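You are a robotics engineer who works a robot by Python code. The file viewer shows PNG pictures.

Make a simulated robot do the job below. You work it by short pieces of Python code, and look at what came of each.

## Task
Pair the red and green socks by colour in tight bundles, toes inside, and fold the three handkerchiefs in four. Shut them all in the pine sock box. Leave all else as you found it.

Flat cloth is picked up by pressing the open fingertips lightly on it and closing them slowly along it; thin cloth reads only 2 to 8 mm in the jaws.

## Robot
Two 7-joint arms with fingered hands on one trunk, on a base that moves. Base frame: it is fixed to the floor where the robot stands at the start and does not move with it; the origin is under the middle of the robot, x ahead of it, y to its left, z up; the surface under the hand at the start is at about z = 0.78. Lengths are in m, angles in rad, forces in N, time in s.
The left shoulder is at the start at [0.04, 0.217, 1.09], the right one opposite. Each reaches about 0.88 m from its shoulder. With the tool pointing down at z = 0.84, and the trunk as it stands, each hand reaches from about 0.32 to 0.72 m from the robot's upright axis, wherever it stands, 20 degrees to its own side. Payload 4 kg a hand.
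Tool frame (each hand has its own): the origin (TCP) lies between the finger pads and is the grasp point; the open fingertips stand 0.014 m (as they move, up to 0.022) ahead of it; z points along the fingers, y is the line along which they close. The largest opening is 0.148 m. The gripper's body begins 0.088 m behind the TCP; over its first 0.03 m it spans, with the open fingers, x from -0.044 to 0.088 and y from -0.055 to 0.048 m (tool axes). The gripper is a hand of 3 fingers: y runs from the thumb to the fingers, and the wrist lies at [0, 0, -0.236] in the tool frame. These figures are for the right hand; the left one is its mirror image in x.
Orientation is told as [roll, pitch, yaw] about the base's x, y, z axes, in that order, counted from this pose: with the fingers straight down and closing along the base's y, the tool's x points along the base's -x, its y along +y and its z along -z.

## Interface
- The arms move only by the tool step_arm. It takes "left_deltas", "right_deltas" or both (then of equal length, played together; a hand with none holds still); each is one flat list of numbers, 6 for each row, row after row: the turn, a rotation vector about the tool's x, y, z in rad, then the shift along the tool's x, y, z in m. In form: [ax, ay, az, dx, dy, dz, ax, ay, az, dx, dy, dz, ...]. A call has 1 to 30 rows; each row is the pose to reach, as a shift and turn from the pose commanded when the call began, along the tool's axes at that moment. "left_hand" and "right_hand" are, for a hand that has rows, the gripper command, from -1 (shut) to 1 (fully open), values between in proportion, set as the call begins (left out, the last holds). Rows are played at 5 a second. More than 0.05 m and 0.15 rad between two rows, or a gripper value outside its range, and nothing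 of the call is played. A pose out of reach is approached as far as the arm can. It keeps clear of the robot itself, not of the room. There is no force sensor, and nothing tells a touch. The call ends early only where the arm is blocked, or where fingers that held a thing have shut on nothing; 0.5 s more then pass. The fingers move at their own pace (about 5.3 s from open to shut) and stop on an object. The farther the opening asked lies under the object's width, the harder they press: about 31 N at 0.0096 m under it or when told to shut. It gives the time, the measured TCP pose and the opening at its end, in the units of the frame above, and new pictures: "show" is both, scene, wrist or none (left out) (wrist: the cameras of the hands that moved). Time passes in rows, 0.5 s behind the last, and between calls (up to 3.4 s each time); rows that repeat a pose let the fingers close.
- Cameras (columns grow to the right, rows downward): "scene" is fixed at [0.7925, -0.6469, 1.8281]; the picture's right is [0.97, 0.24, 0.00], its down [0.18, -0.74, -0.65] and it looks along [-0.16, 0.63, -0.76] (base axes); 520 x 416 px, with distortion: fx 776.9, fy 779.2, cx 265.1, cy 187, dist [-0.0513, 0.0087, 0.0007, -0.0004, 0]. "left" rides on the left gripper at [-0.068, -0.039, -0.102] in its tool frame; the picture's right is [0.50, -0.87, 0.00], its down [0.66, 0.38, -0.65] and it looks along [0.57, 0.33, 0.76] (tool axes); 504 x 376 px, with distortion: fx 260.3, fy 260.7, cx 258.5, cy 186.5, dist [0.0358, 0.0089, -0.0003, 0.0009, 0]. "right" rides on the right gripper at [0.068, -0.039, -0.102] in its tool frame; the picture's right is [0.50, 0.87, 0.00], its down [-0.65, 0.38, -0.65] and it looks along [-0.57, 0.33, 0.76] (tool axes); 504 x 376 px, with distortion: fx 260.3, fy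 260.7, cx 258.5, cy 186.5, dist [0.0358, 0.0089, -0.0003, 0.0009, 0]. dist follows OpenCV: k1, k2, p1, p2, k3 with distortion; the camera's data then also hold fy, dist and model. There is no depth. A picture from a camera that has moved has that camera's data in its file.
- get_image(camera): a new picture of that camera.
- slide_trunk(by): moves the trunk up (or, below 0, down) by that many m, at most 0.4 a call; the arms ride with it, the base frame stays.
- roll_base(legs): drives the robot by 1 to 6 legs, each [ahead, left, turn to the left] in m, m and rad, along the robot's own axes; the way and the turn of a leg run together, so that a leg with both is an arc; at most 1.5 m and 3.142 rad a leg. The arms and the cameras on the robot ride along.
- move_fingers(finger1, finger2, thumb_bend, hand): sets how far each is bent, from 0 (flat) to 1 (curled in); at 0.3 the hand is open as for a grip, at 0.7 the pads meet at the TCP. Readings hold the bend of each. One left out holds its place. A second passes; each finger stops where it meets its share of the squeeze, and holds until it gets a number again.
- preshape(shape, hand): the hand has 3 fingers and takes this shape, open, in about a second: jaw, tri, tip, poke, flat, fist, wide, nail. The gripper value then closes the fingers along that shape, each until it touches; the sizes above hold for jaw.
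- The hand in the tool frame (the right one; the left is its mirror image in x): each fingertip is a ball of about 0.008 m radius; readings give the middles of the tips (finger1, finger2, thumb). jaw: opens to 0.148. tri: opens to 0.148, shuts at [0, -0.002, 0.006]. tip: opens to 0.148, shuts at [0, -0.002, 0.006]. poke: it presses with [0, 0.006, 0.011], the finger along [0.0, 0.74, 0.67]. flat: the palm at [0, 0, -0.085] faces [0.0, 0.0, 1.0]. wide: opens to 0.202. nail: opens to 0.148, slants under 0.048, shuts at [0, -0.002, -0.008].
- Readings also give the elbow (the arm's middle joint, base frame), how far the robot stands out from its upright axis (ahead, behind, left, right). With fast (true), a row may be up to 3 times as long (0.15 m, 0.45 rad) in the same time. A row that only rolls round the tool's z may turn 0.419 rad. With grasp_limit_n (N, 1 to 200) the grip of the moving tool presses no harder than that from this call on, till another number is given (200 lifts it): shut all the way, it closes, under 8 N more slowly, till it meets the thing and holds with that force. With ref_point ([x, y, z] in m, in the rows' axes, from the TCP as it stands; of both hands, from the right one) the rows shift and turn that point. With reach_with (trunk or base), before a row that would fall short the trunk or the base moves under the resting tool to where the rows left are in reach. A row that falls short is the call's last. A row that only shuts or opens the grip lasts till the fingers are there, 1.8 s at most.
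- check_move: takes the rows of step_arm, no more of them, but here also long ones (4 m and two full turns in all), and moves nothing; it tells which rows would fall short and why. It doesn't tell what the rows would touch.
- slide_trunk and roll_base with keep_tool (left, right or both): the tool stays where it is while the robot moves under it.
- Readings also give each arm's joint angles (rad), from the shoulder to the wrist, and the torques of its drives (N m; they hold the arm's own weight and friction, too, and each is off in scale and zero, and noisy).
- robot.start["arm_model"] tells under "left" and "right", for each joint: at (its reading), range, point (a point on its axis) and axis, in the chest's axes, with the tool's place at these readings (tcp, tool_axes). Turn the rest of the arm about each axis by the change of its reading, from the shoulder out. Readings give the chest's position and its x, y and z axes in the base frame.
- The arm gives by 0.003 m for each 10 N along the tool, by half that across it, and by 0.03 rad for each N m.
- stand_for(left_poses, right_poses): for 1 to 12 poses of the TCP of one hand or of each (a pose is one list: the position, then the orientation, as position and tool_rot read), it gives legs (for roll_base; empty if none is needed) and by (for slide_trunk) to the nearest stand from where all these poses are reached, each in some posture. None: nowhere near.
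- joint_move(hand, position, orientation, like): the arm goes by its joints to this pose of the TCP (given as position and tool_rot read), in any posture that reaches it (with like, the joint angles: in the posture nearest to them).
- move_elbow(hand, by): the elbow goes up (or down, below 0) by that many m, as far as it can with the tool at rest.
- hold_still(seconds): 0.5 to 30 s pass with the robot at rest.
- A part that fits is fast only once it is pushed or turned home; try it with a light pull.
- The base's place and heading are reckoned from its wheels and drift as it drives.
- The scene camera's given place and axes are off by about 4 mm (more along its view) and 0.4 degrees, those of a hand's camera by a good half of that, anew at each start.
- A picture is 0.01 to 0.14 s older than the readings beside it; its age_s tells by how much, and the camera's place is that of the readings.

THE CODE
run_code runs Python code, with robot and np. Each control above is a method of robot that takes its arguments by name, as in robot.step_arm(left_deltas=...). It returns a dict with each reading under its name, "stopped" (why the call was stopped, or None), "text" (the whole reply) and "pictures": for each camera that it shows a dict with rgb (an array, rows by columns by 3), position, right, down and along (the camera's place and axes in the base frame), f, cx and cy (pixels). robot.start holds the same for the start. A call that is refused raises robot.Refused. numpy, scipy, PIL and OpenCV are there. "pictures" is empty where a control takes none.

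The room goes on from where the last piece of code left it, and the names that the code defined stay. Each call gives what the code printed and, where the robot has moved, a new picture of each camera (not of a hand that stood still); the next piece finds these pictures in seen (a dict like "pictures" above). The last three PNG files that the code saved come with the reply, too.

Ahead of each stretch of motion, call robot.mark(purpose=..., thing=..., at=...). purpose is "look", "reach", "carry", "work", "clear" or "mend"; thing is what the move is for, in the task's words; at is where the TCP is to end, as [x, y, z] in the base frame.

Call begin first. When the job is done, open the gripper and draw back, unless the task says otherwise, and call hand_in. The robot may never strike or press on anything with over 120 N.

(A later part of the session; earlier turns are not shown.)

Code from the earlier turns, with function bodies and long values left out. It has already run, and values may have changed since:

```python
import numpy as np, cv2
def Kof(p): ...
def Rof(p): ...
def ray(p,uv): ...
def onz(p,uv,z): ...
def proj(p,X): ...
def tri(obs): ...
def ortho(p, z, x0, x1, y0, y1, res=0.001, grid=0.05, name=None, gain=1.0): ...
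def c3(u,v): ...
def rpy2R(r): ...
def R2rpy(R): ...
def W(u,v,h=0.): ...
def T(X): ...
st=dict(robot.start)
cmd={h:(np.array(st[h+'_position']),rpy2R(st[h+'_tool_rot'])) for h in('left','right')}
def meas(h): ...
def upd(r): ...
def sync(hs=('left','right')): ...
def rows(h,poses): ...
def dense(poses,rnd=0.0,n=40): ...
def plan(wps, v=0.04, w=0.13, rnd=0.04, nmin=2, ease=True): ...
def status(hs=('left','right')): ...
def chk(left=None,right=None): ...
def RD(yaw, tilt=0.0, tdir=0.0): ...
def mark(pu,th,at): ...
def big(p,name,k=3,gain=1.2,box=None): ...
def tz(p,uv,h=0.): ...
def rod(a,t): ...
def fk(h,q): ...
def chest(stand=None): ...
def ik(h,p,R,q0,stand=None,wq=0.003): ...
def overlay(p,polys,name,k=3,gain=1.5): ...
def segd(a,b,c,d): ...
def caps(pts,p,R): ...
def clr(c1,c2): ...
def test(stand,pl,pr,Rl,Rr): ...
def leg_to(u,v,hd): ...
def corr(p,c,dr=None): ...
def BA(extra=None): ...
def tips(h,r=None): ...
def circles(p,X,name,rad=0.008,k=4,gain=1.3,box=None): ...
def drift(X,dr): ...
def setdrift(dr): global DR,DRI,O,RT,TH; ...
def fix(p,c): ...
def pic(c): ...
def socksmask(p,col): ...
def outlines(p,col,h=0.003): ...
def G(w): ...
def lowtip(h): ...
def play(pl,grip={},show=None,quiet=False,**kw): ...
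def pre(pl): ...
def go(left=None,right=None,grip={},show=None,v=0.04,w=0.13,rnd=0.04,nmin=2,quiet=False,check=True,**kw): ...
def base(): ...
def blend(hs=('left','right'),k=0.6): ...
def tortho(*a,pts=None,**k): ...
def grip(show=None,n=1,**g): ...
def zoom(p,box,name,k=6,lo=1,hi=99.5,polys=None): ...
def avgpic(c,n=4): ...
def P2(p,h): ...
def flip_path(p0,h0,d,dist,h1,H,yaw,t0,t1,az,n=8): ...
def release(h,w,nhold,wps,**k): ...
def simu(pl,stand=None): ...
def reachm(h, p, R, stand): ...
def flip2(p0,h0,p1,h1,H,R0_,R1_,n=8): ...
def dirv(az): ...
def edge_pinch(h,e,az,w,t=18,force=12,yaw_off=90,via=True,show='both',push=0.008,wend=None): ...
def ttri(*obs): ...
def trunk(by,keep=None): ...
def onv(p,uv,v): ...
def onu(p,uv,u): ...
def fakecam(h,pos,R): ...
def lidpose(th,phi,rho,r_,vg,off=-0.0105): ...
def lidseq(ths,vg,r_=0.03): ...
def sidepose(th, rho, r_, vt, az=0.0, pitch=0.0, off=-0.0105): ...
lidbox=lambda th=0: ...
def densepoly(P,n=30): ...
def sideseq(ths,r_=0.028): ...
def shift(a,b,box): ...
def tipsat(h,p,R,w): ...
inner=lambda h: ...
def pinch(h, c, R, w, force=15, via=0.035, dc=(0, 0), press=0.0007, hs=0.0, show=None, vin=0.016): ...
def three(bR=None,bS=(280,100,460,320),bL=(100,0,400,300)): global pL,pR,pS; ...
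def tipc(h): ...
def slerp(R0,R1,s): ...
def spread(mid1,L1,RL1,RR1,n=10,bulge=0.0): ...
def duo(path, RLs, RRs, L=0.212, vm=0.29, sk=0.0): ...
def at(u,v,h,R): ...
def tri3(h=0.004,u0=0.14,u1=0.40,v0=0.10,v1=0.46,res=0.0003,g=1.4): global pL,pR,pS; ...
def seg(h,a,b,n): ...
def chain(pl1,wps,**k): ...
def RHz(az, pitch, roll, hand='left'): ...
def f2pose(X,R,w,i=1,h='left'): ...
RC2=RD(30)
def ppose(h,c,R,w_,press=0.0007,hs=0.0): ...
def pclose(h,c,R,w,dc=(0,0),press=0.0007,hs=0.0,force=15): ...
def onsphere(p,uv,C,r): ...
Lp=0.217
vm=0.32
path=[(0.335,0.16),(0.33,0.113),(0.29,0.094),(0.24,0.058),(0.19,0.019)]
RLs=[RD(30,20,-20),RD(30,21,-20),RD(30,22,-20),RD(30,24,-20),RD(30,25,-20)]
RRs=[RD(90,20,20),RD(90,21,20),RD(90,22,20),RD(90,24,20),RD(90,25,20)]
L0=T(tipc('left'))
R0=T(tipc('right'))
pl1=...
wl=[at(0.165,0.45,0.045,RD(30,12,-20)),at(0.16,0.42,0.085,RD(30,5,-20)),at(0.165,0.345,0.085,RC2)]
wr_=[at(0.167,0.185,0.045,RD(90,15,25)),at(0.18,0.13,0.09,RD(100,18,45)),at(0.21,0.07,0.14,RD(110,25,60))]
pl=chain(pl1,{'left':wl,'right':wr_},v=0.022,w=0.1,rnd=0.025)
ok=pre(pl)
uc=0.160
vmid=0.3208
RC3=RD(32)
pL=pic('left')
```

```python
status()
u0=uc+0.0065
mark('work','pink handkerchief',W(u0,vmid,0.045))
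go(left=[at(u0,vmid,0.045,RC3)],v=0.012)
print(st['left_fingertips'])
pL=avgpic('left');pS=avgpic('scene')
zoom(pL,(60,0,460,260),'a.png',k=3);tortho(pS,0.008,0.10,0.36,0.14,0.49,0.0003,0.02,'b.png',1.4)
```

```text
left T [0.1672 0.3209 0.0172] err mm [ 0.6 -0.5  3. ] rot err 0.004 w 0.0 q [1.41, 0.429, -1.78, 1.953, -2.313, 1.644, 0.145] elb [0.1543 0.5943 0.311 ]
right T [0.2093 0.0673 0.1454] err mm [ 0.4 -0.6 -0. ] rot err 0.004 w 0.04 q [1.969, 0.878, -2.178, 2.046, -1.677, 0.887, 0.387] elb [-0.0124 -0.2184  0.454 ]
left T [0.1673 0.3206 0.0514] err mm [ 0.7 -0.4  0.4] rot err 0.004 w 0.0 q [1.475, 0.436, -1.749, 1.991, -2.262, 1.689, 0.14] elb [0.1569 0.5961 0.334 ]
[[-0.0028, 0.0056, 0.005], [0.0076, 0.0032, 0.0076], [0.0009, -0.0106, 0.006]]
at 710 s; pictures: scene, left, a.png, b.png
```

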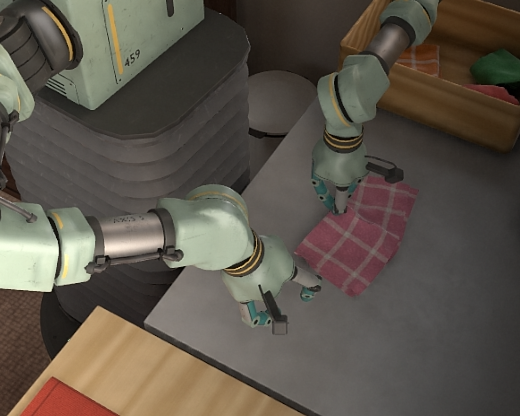

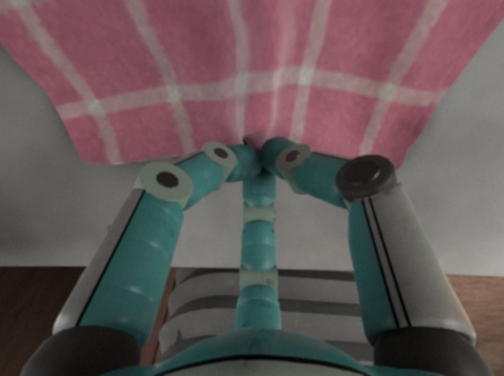

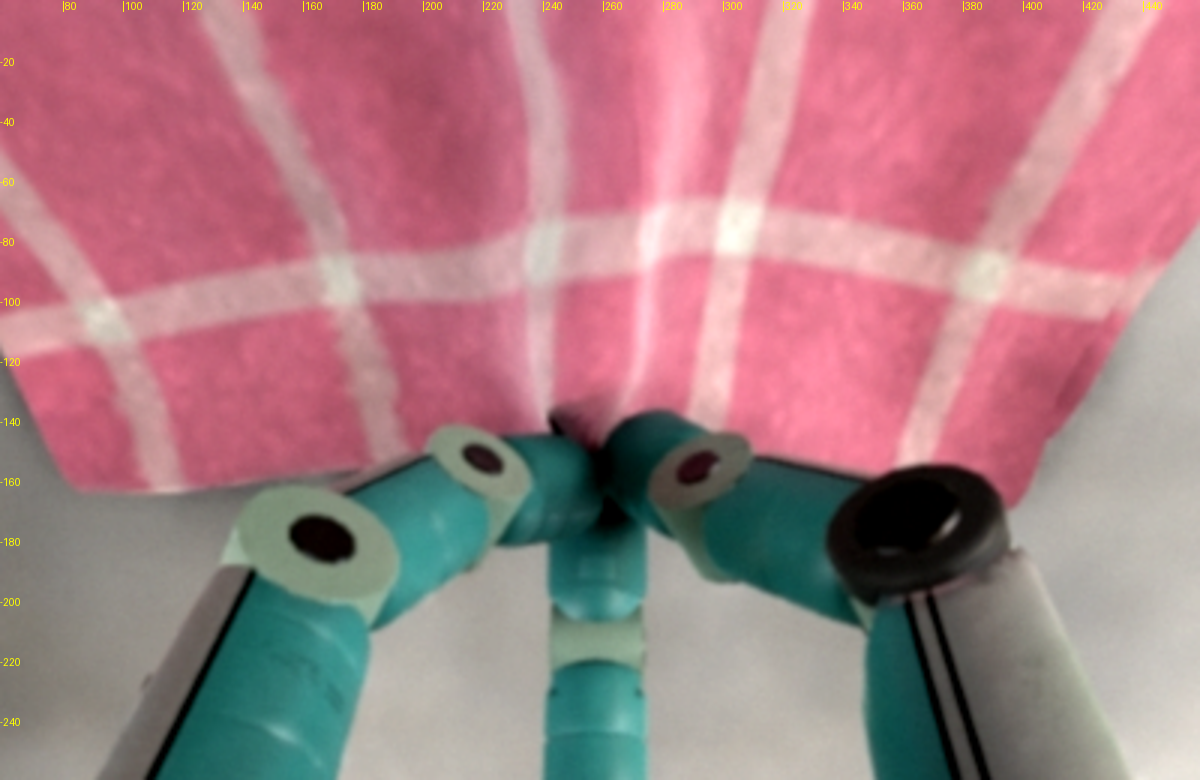

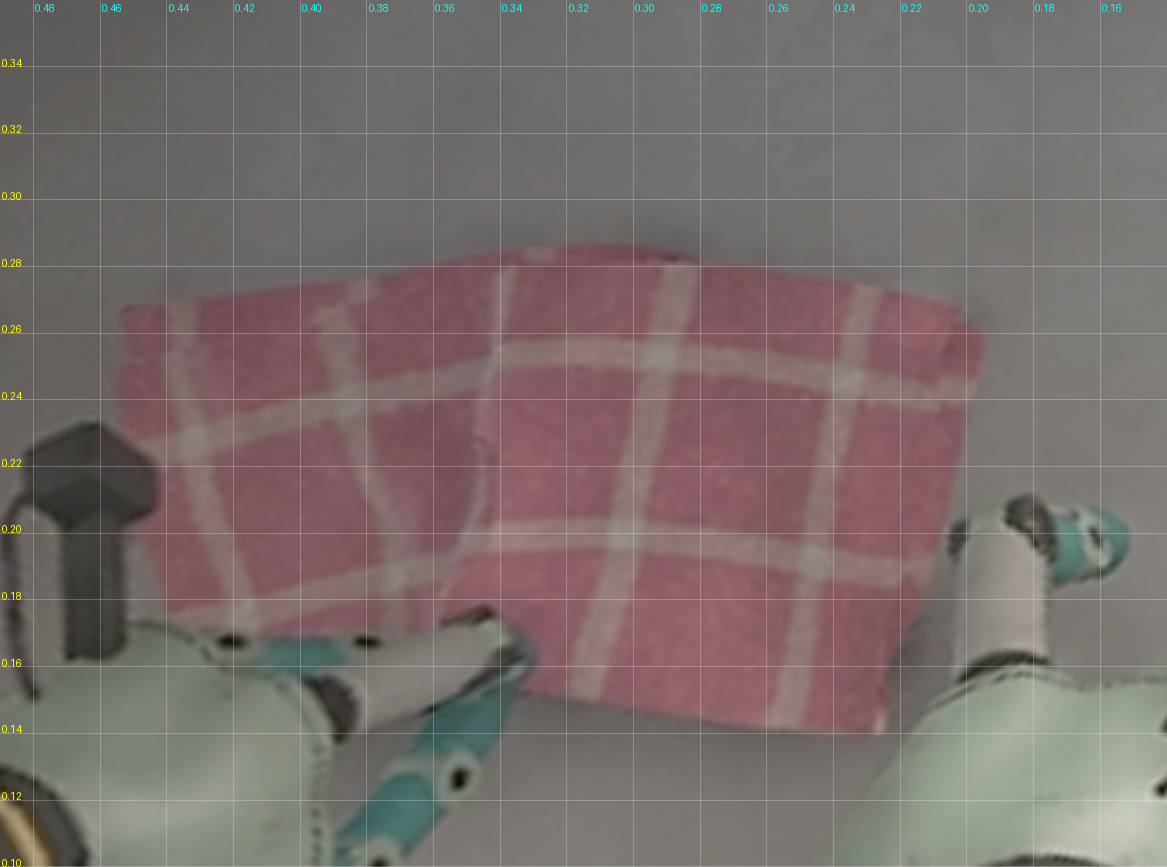

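```python
pl={'left':[at(u0+0.0004*i,vmid,0.045-0.002*i,RC3) for i in range(1,7)]}
mark('mend','pink handkerchief',pl['left'][-1][0])
play(pl,grip={'left':G(0.036)})
pL=avgpic('left');pS=avgpic('scene');pR=avgpic('right')
zoom(pL,(100,0,420,260),'a.png',k=4,polys=[[tipc('left')]]);zoom(pS,(290,160,430,305),'b.png',k=7)
```

```text
left T [0.1698 0.3212 0.0395] err mm [1.  0.2 0.5] rot err 0.003 w 0.0365 q [1.454, 0.435, -1.761, 1.972, -2.276, 1.67, 0.133] elb [0.1569 0.5961 0.326 ]
at 712 s; pictures: scene, left, a.png, b.png
```

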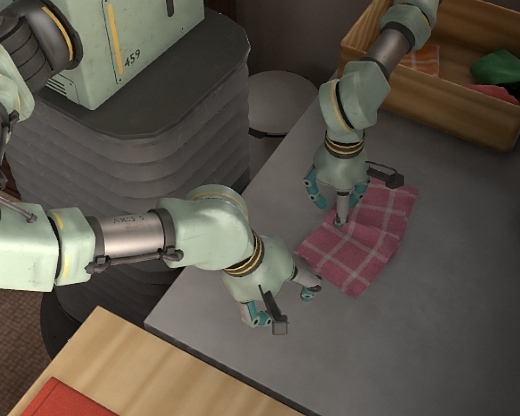

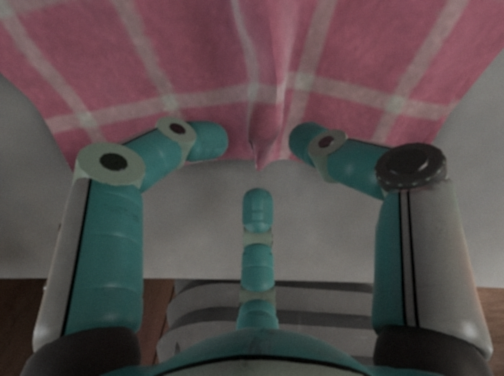

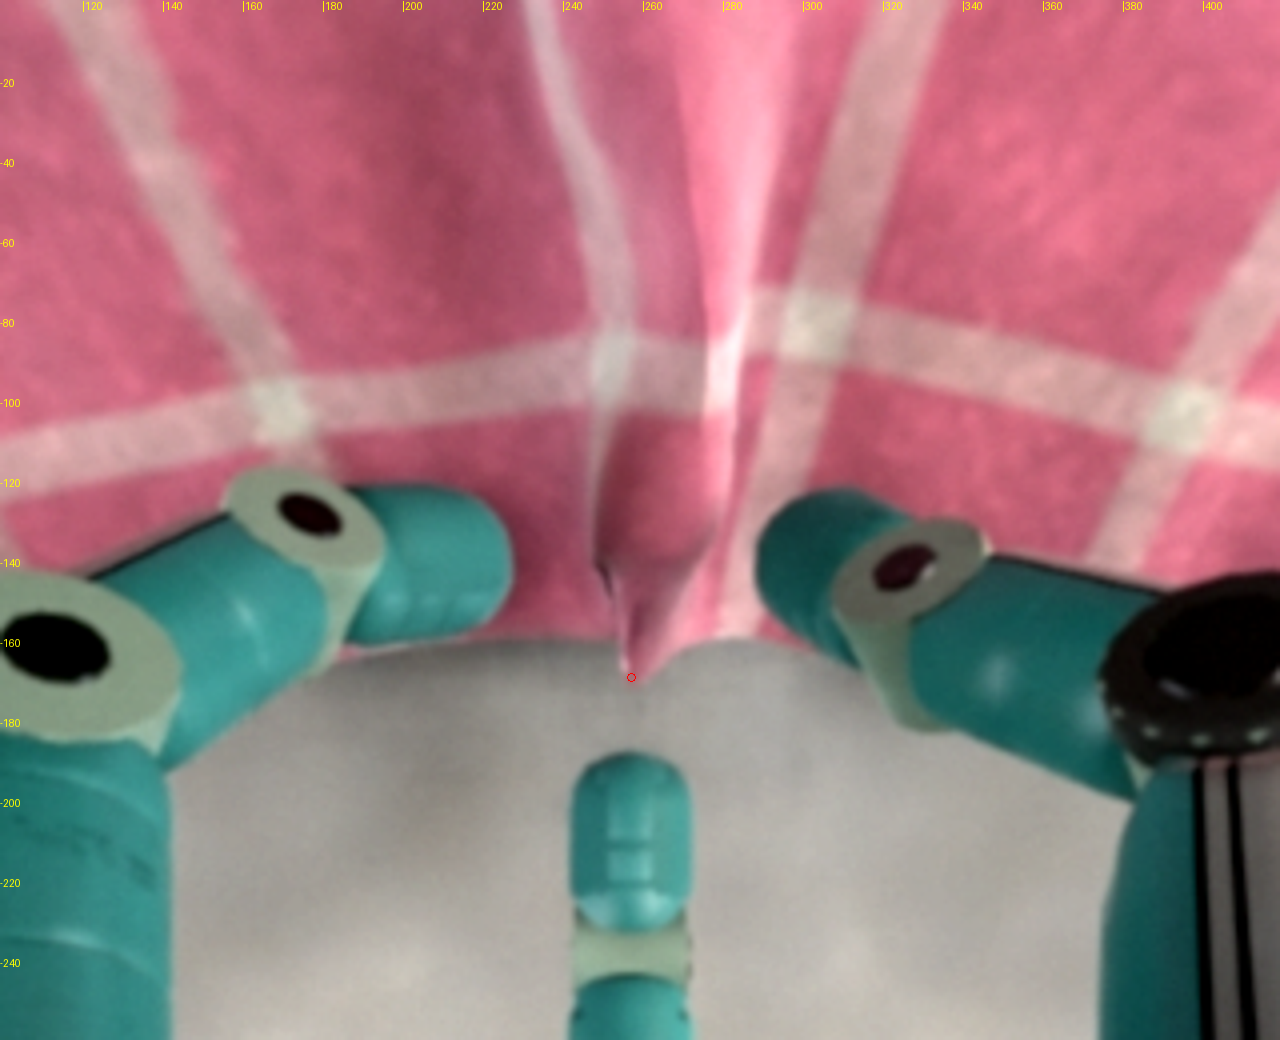

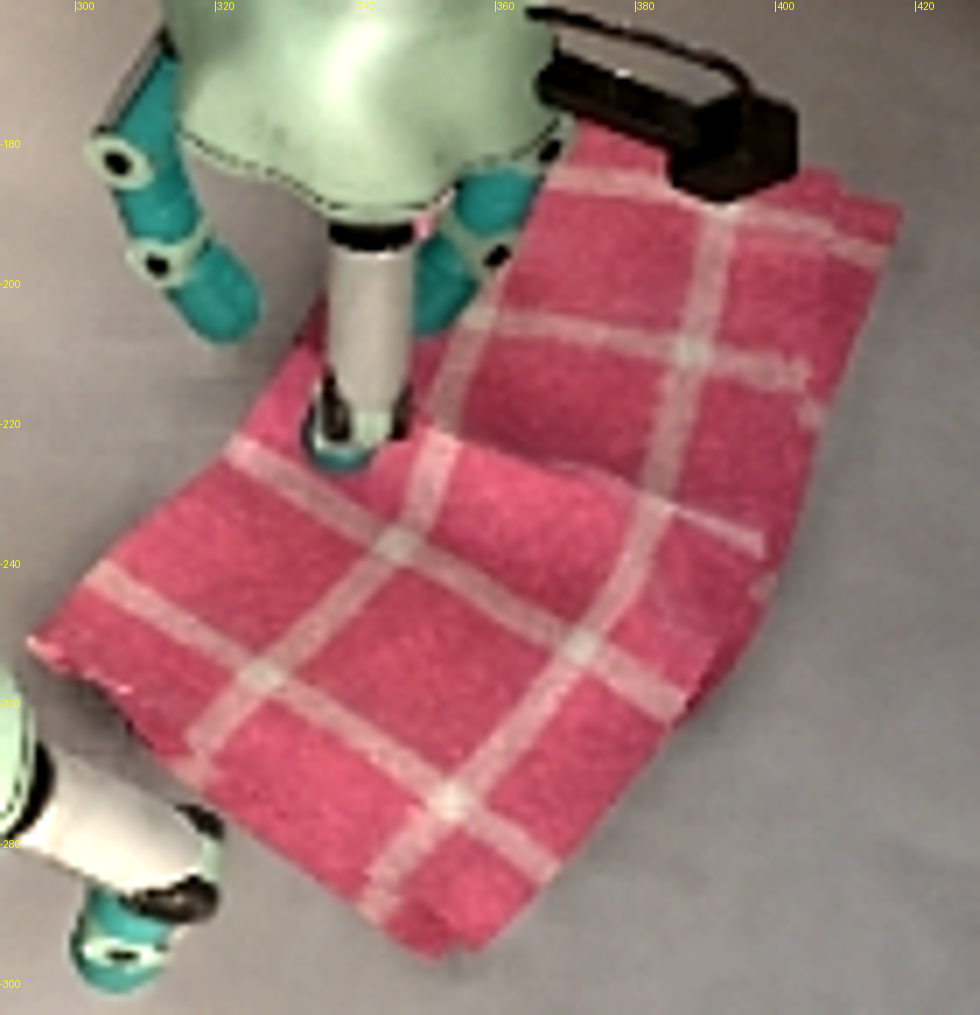

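```python
ug=0.1735;vg=0.3198
go(left=[at(ug,vg,0.013,RC3)],v=0.01)
pl={'left':[at(ug+0.0003*i,vg,0.013,RC3) for i in range(1,8)]}
play(pl,grip={'left':-1},grasp_limit_n=15);print(st['left_fingertips'],lowtip('left'))
pL=avgpic('left');zoom(pL,(120,0,400,260),'a.png',k=4)
```

```text
left T [0.1742 0.3199 0.0196] err mm [ 0.7 -0.1  0.6] rot err 0.004 w 0.0365 q [1.419, 0.424, -1.778, 1.932, -2.299, 1.641, 0.126] elb [0.1558 0.5927 0.314 ]
left T [0.1763 0.3205 0.0199] err mm [0.8 0.5 0.9] rot err 0.004 w 0.0 q [1.419, 0.426, -1.777, 1.925, -2.295, 1.639, 0.119] elb [0.1556 0.5937 0.314 ]
[[-0.0074, 0.0075, 0.0065], [0.009, 0.0064, 0.0081], [-0.0004, -0.0061, 0.0069]] [0.0054 0.0038 0.005 ]
at 717 s; pictures: scene, left, a.png
```

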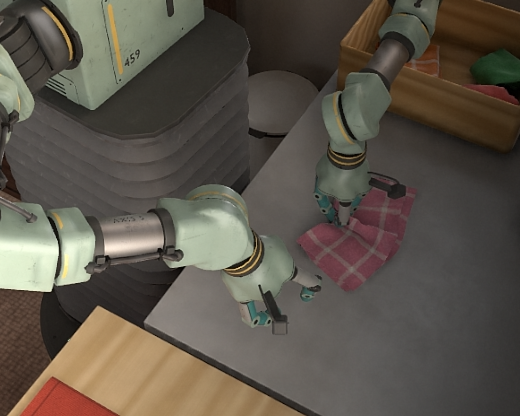

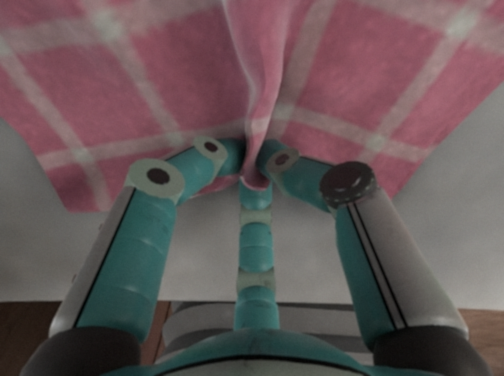

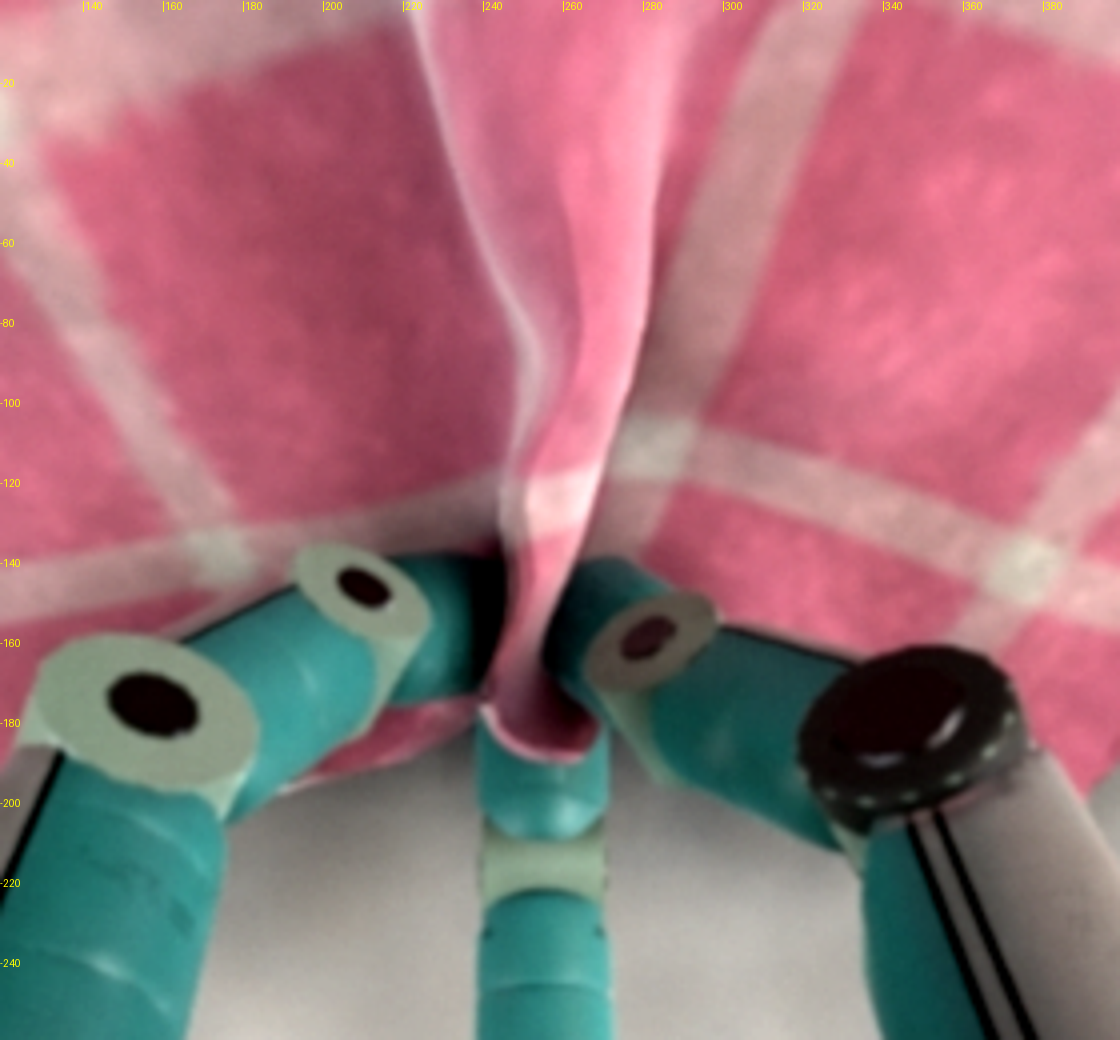

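```python
wl=[at(0.176,vg,0.04,RD(32,8,182)),at(0.18,vg,0.085,RD(32,22,182)),at(0.185,vg,0.14,RD(32,33,182)),at(0.185,vg+0.015,0.225,RD(32,38,182))]
pl=plan({'left':wl},v=0.016,w=0.08,rnd=0.02);ok=pre(pl);print(ok)
if ok:
    mark('work','pink handkerchief',wl[-1][0]);play(pl)
    pR=avgpic('right');pL=avgpic('left');pS=avgpic('scene')
    zoom(pS,(290,70,440,260),'b.png',k=5,lo=1,hi=95)
    zoom(pL,(130,0,400,260),'c.png',k=4)
```

```text
True
left T [0.19   0.3346 0.2303] err mm [ 1.2 -0.7  0.6] rot err 0.005 w 0.0 q [1.752, 0.346, -1.763, 1.321, -1.602, 2.26, -0.744] elb [0.1618 0.5643 0.43  ]
at 721 s; pictures: scene, left, b.png, c.png
```

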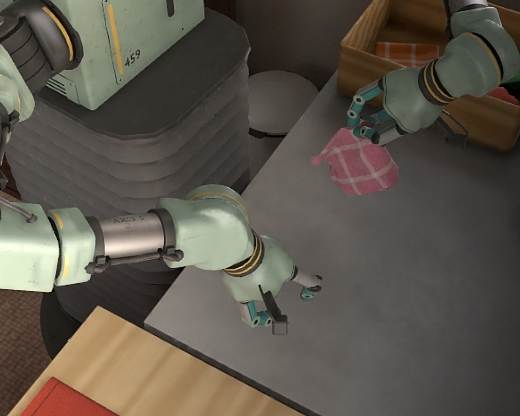

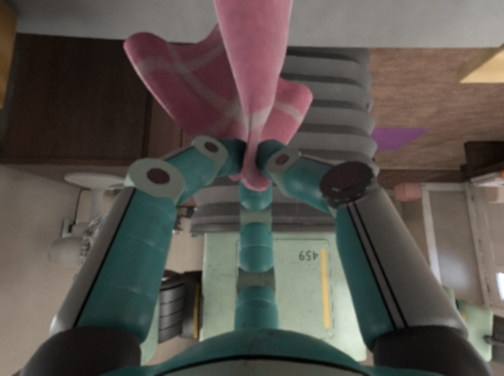

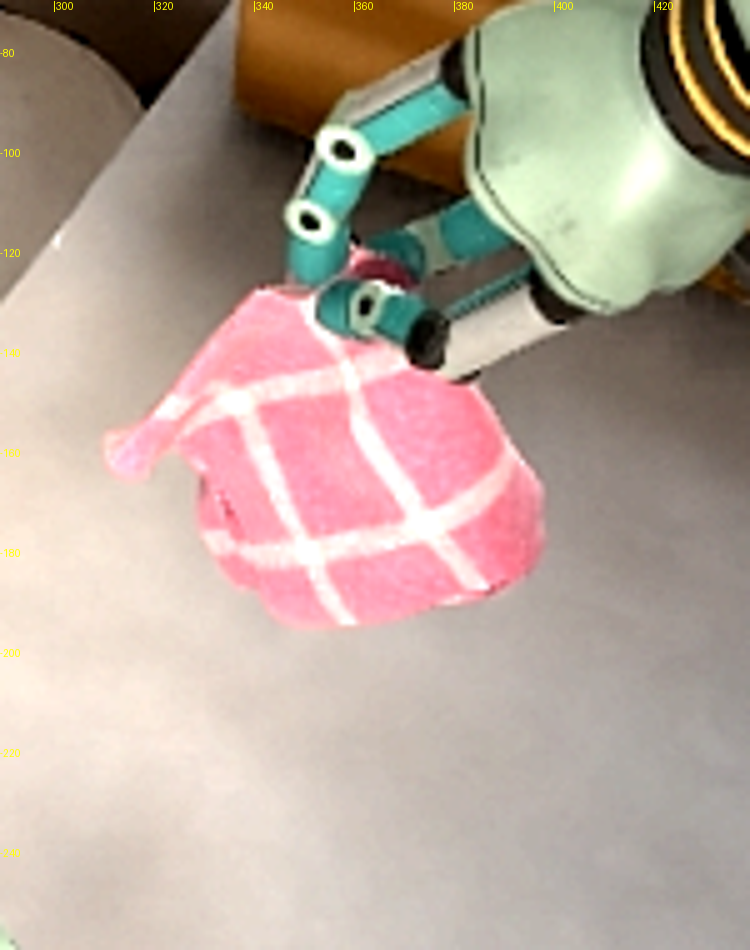

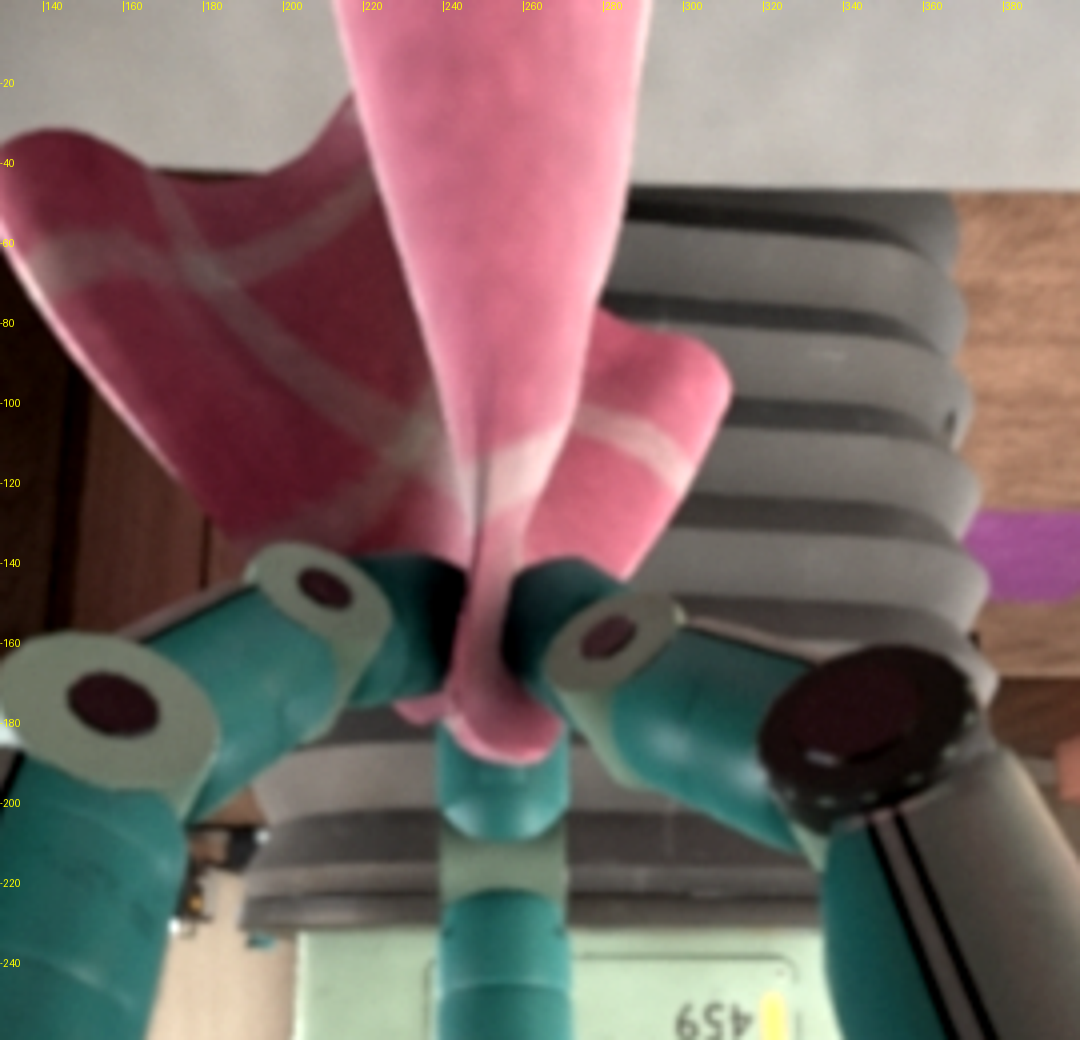

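```python
wl=[at(0.165,0.47,0.235,RD(28,16,180))]
mark('carry','pink handkerchief',wl[-1][0])
go(left=wl,v=0.02,w=0.08)
pR=avgpic('right');pL=avgpic('left');pS=avgpic('scene')
zoom(pS,(320,30,460,200),'b.png',k=6,lo=1,hi=97)
zoom(pL,(100,0,400,230),'c.png',k=4)
zoom(pR,(30,100,250,330),'a.png',k=4)
```

```text
left T [0.167  0.4703 0.2417] err mm [0.4 0.2 0.9] rot err 0.006 w 0.0 q [1.897, 0.791, -1.726, 1.888, -1.78, 2.079, -0.607] elb [0.0903 0.7134 0.457 ]
at 724 s; pictures: scene, left, b.png, c.png, a.png
```

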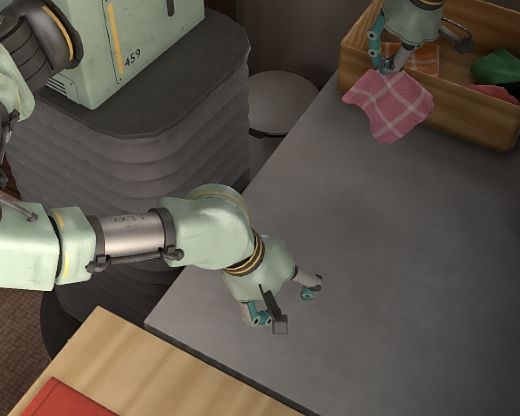

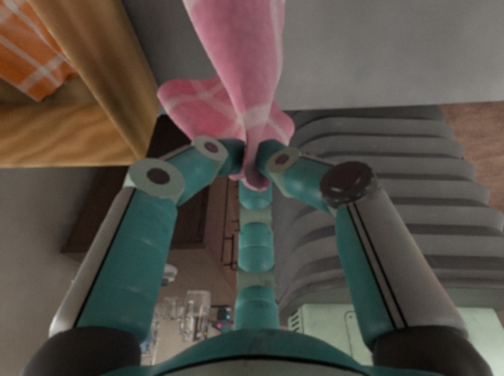

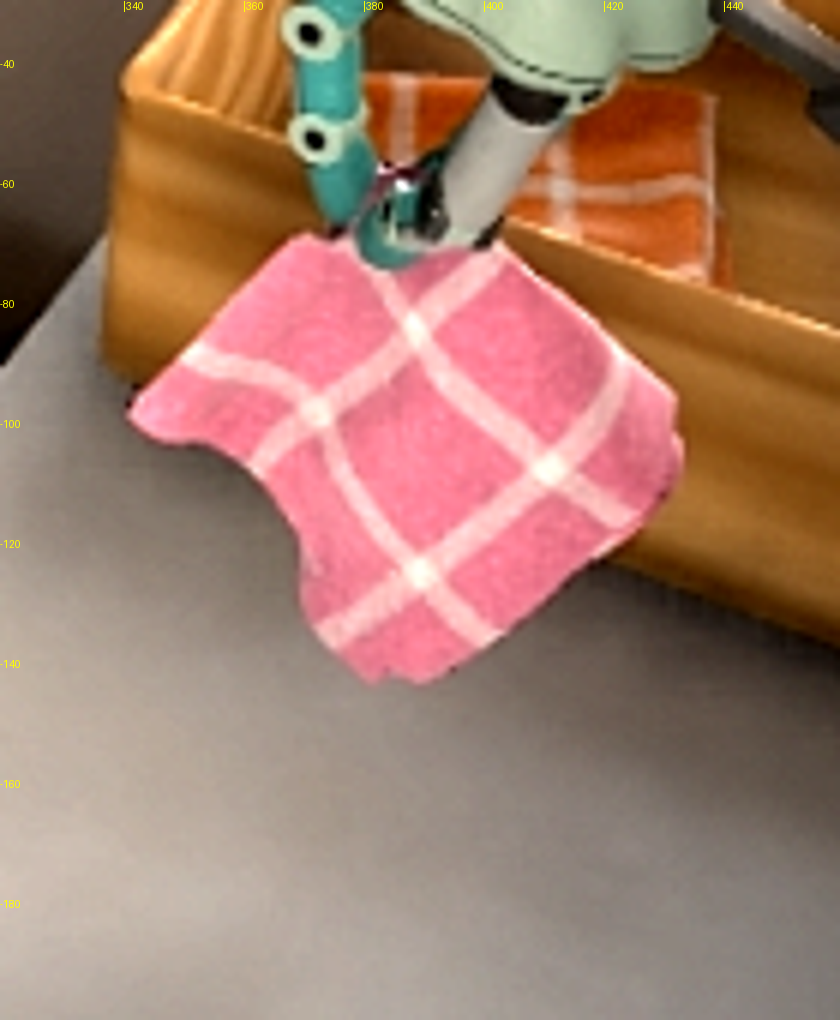

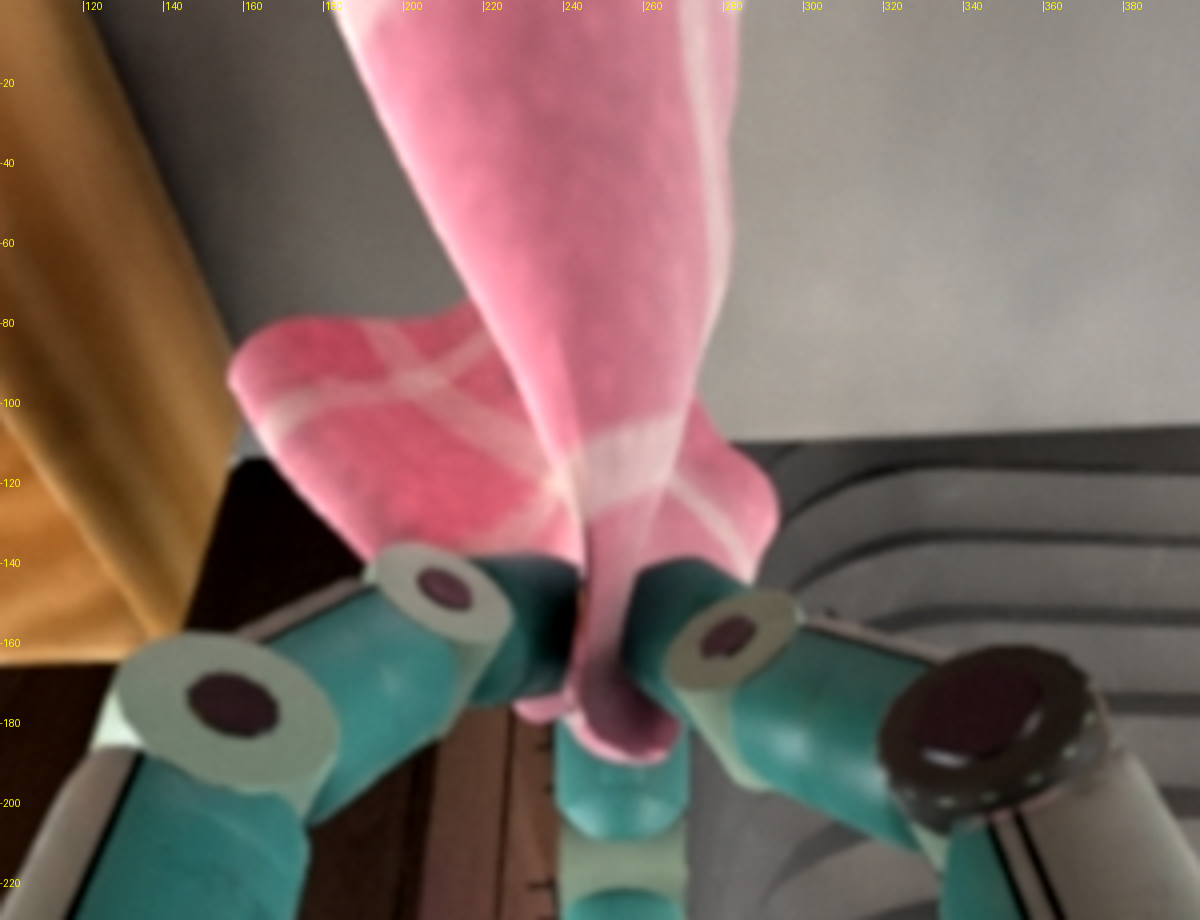

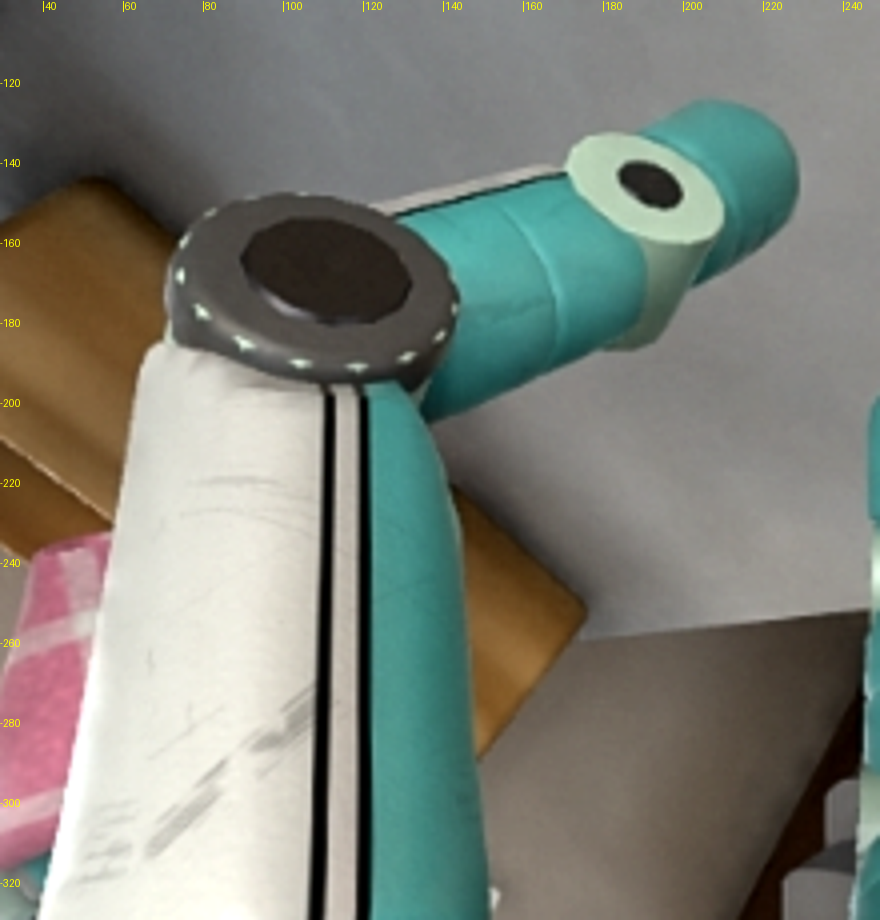

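```python
A_=T(tipc('left'));print(A_)
for uv,r_ in (((158,92),0.112),((293,128),0.112)):
    X=onsphere(pL,uv,A_,r_);print(X,np.round(X-A_,3),proj(pS,W(*X)))
for uv,r_ in (((381,143),0.16),((390,143),0.16),((432,105),0.12)):
    X=onsphere(pS,uv,A_,r_);print(X,np.round(X-A_,3))
```

```text
[0.165 0.47  0.235]
[0.1506 0.5442 0.1524] [-0.014  0.074 -0.083] [387.9095  75.3638]
[0.1044 0.4403 0.1456] [-0.061 -0.03  -0.089] [337.3802 105.0557]
[0.184  0.4605 0.0764] [ 0.019 -0.01  -0.159]
[0.1982 0.4663 0.0785] [ 0.033 -0.004 -0.156]
[0.2458 0.5093 0.1554] [ 0.081  0.039 -0.08 ]
at 724 s; pictures: none, as the robot has not moved
```

```python
wl=[at(0.163,0.485,0.237,RD(70,11,220)),at(0.16,0.50,0.238,RD(115,6,265)),at(0.156,0.52,0.238,RD(155,2,305))]
mark('carry','pink handkerchief',wl[-1][0])
go(left=wl,v=0.02,w=0.14,rnd=0.005)
pL=avgpic('left');pS=avgpic('scene')
zoom(pS,(320,10,460,180),'b.png',k=6,lo=1,hi=97)
zoom(pL,(100,0,400,230),'c.png',k=4)
```

```text
left T [0.1561 0.5206 0.2447] err mm [0.3 0.4 0.7] rot err 0.006 w 0.0 q [1.784, 1.031, -1.459, 2.187, -2.053, 2.126, 1.669] elb [0.0377 0.7774 0.421 ]
at 729 s; pictures: scene, left, b.png, c.png
```

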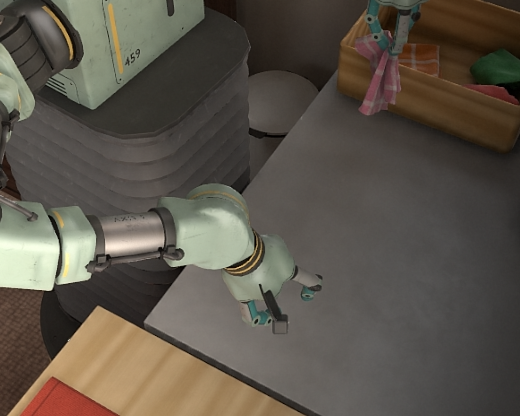

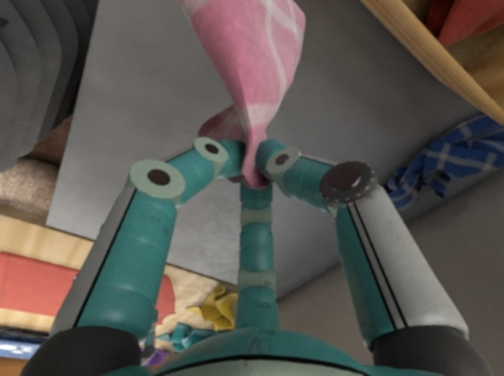

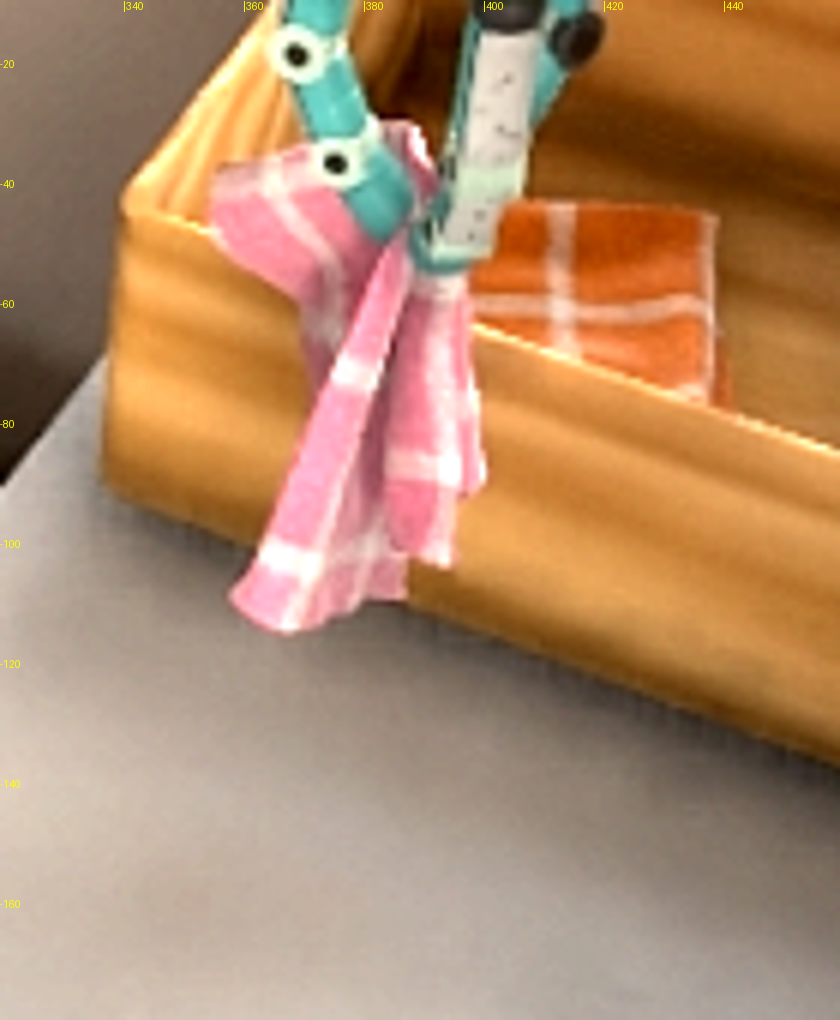

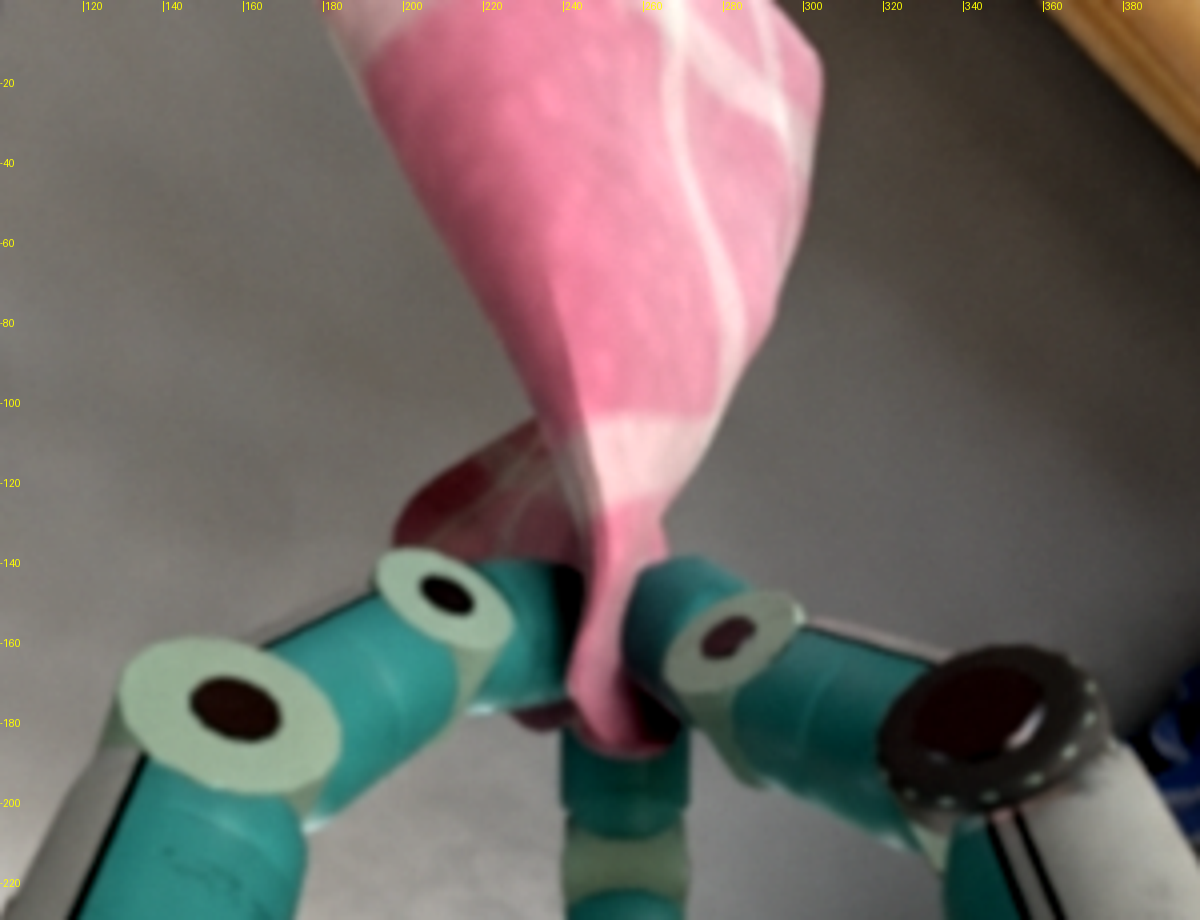

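```python
RBt=RD(166,9,115)
wl=[at(0.15,0.61,0.222,RD(168,2,100)),at(0.15,0.70,0.165,RD(168,4,110)),at(0.154,0.765,0.075,RD(167,7,115)),at(0.158,0.80,0.039,RBt)]
pl=plan({'left':wl},v=0.02,w=0.1,rnd=0.04);ok=pre(pl);print(ok)
cam=cmd['left'][0];print(T(wl[-1][0]+RBt@np.array([-0.068,-0.039,-0.102])))
if ok:
    mark('carry','pink handkerchief',wl[-1][0]);play(pl)
    pL=avgpic('left');pS=avgpic('scene')
    tortho(pL,0.026,0.0,0.32,0.60,0.90,0.0003,0.02,'a.png',1.6);zoom(pS,(340,0,520,120),'b.png',k=6)
```

```text
True
[0.109  0.8382 0.1571]
left T [0.1584 0.7997 0.0457] err mm [0.2 0.5 0.8] rot err 0.003 w 0.0 q [1.428, 1.428, -1.724, 1.752, -2.26, 1.679, 1.265] elb [-0.0839  0.8467  0.356 ]
at 733 s; pictures: scene, left, a.png, b.png
```

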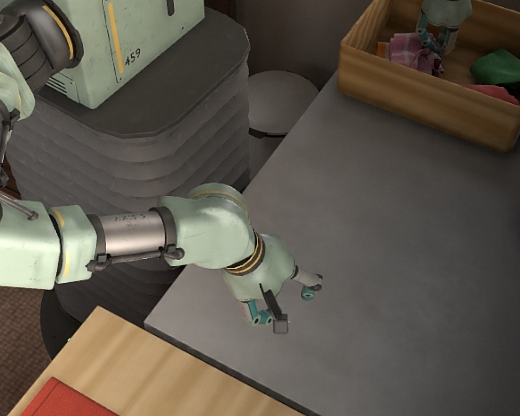

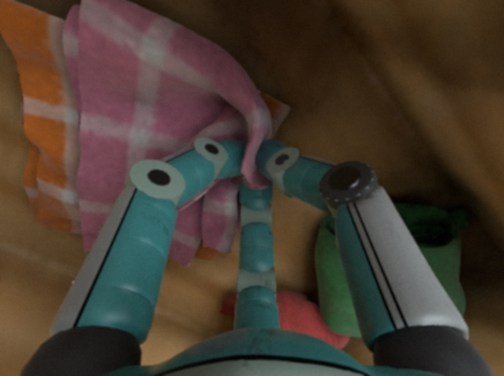

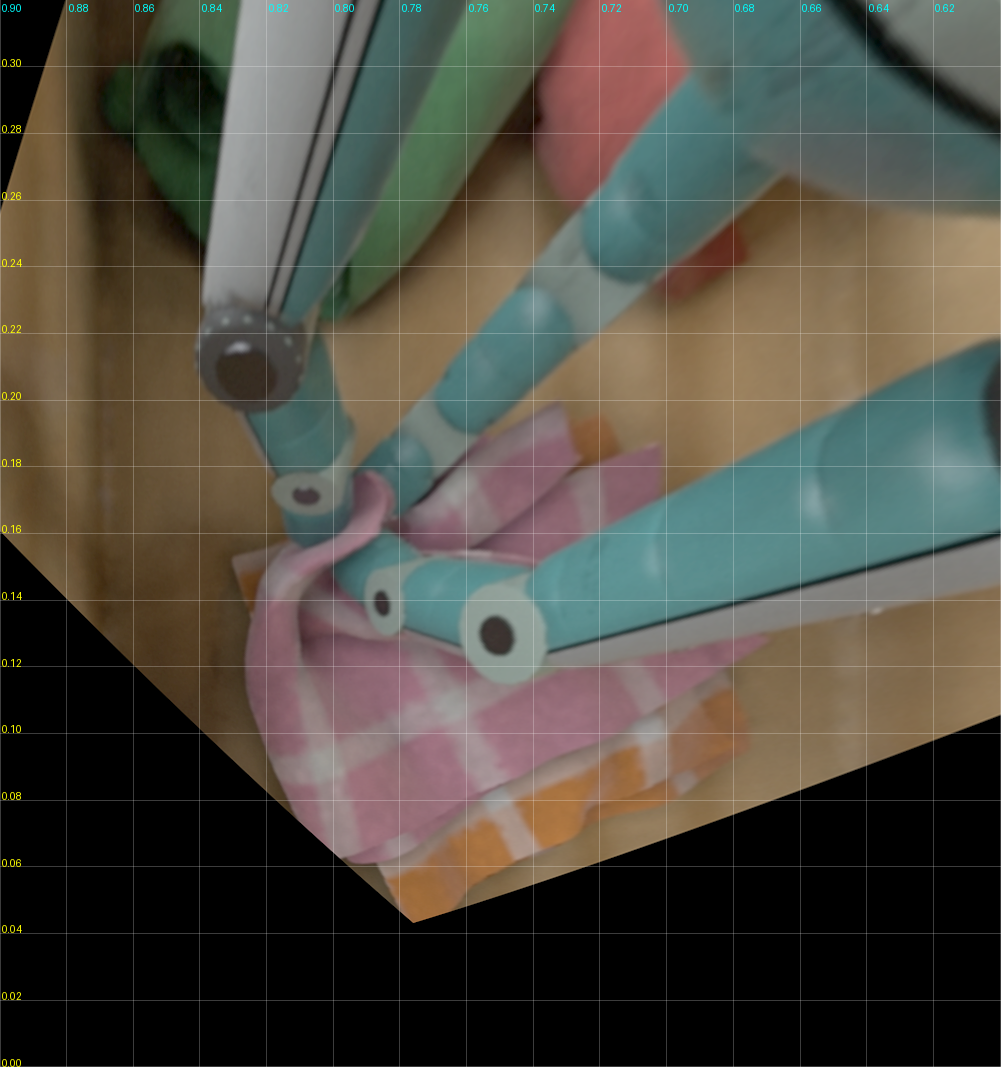

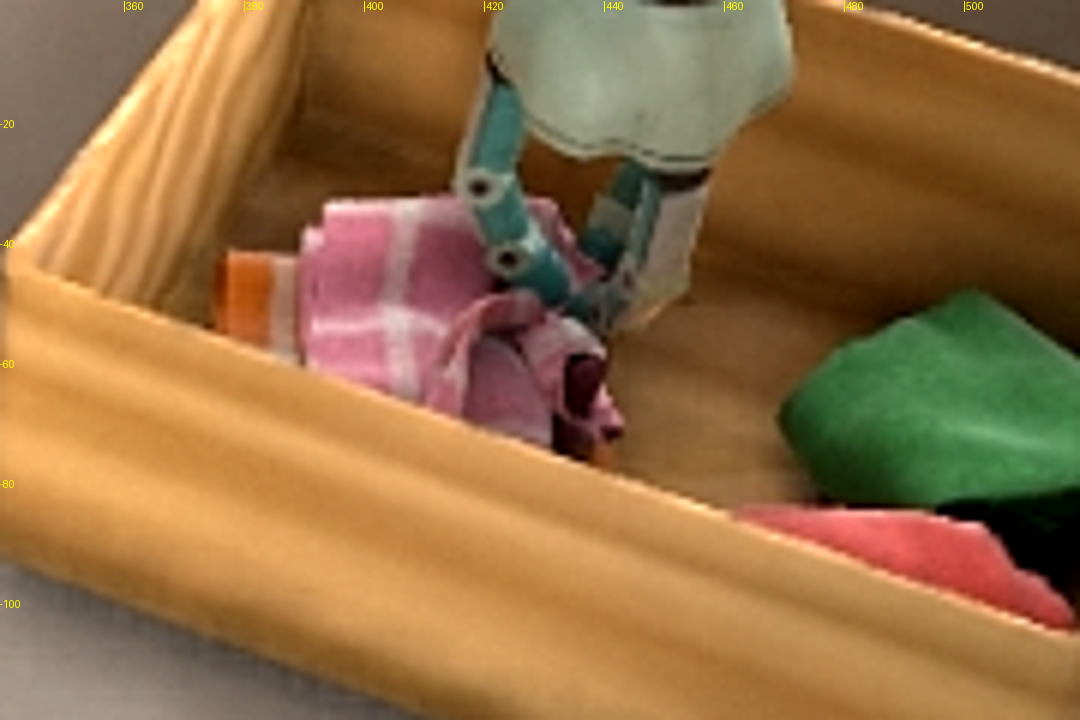

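```python
RBu=RD(200,9,100)
mark('work','pink handkerchief',W(0.185,0.815,0.04))
go(left=[at(0.185,0.815,0.04,RBu)],v=0.008,w=0.08)
pL=avgpic('left');pS=avgpic('scene')
zoom(pL,(0,0,420,330),'a.png',k=3);zoom(pS,(370,10,480,95),'b.png',k=10)
tortho(pL,0.026,0.0,0.32,0.60,0.90,0.0003,0.02,'c.png',1.6)
```

```text
left T [0.1852 0.8151 0.0464] err mm [0.3 0.9 0.5] rot err 0.005 w 0.0 q [1.449, 1.391, -1.737, 1.655, -2.248, 1.637, 1.819] elb [-0.0714  0.843   0.355 ]
at 736 s; pictures: scene, left, a.png, b.png, c.png
```

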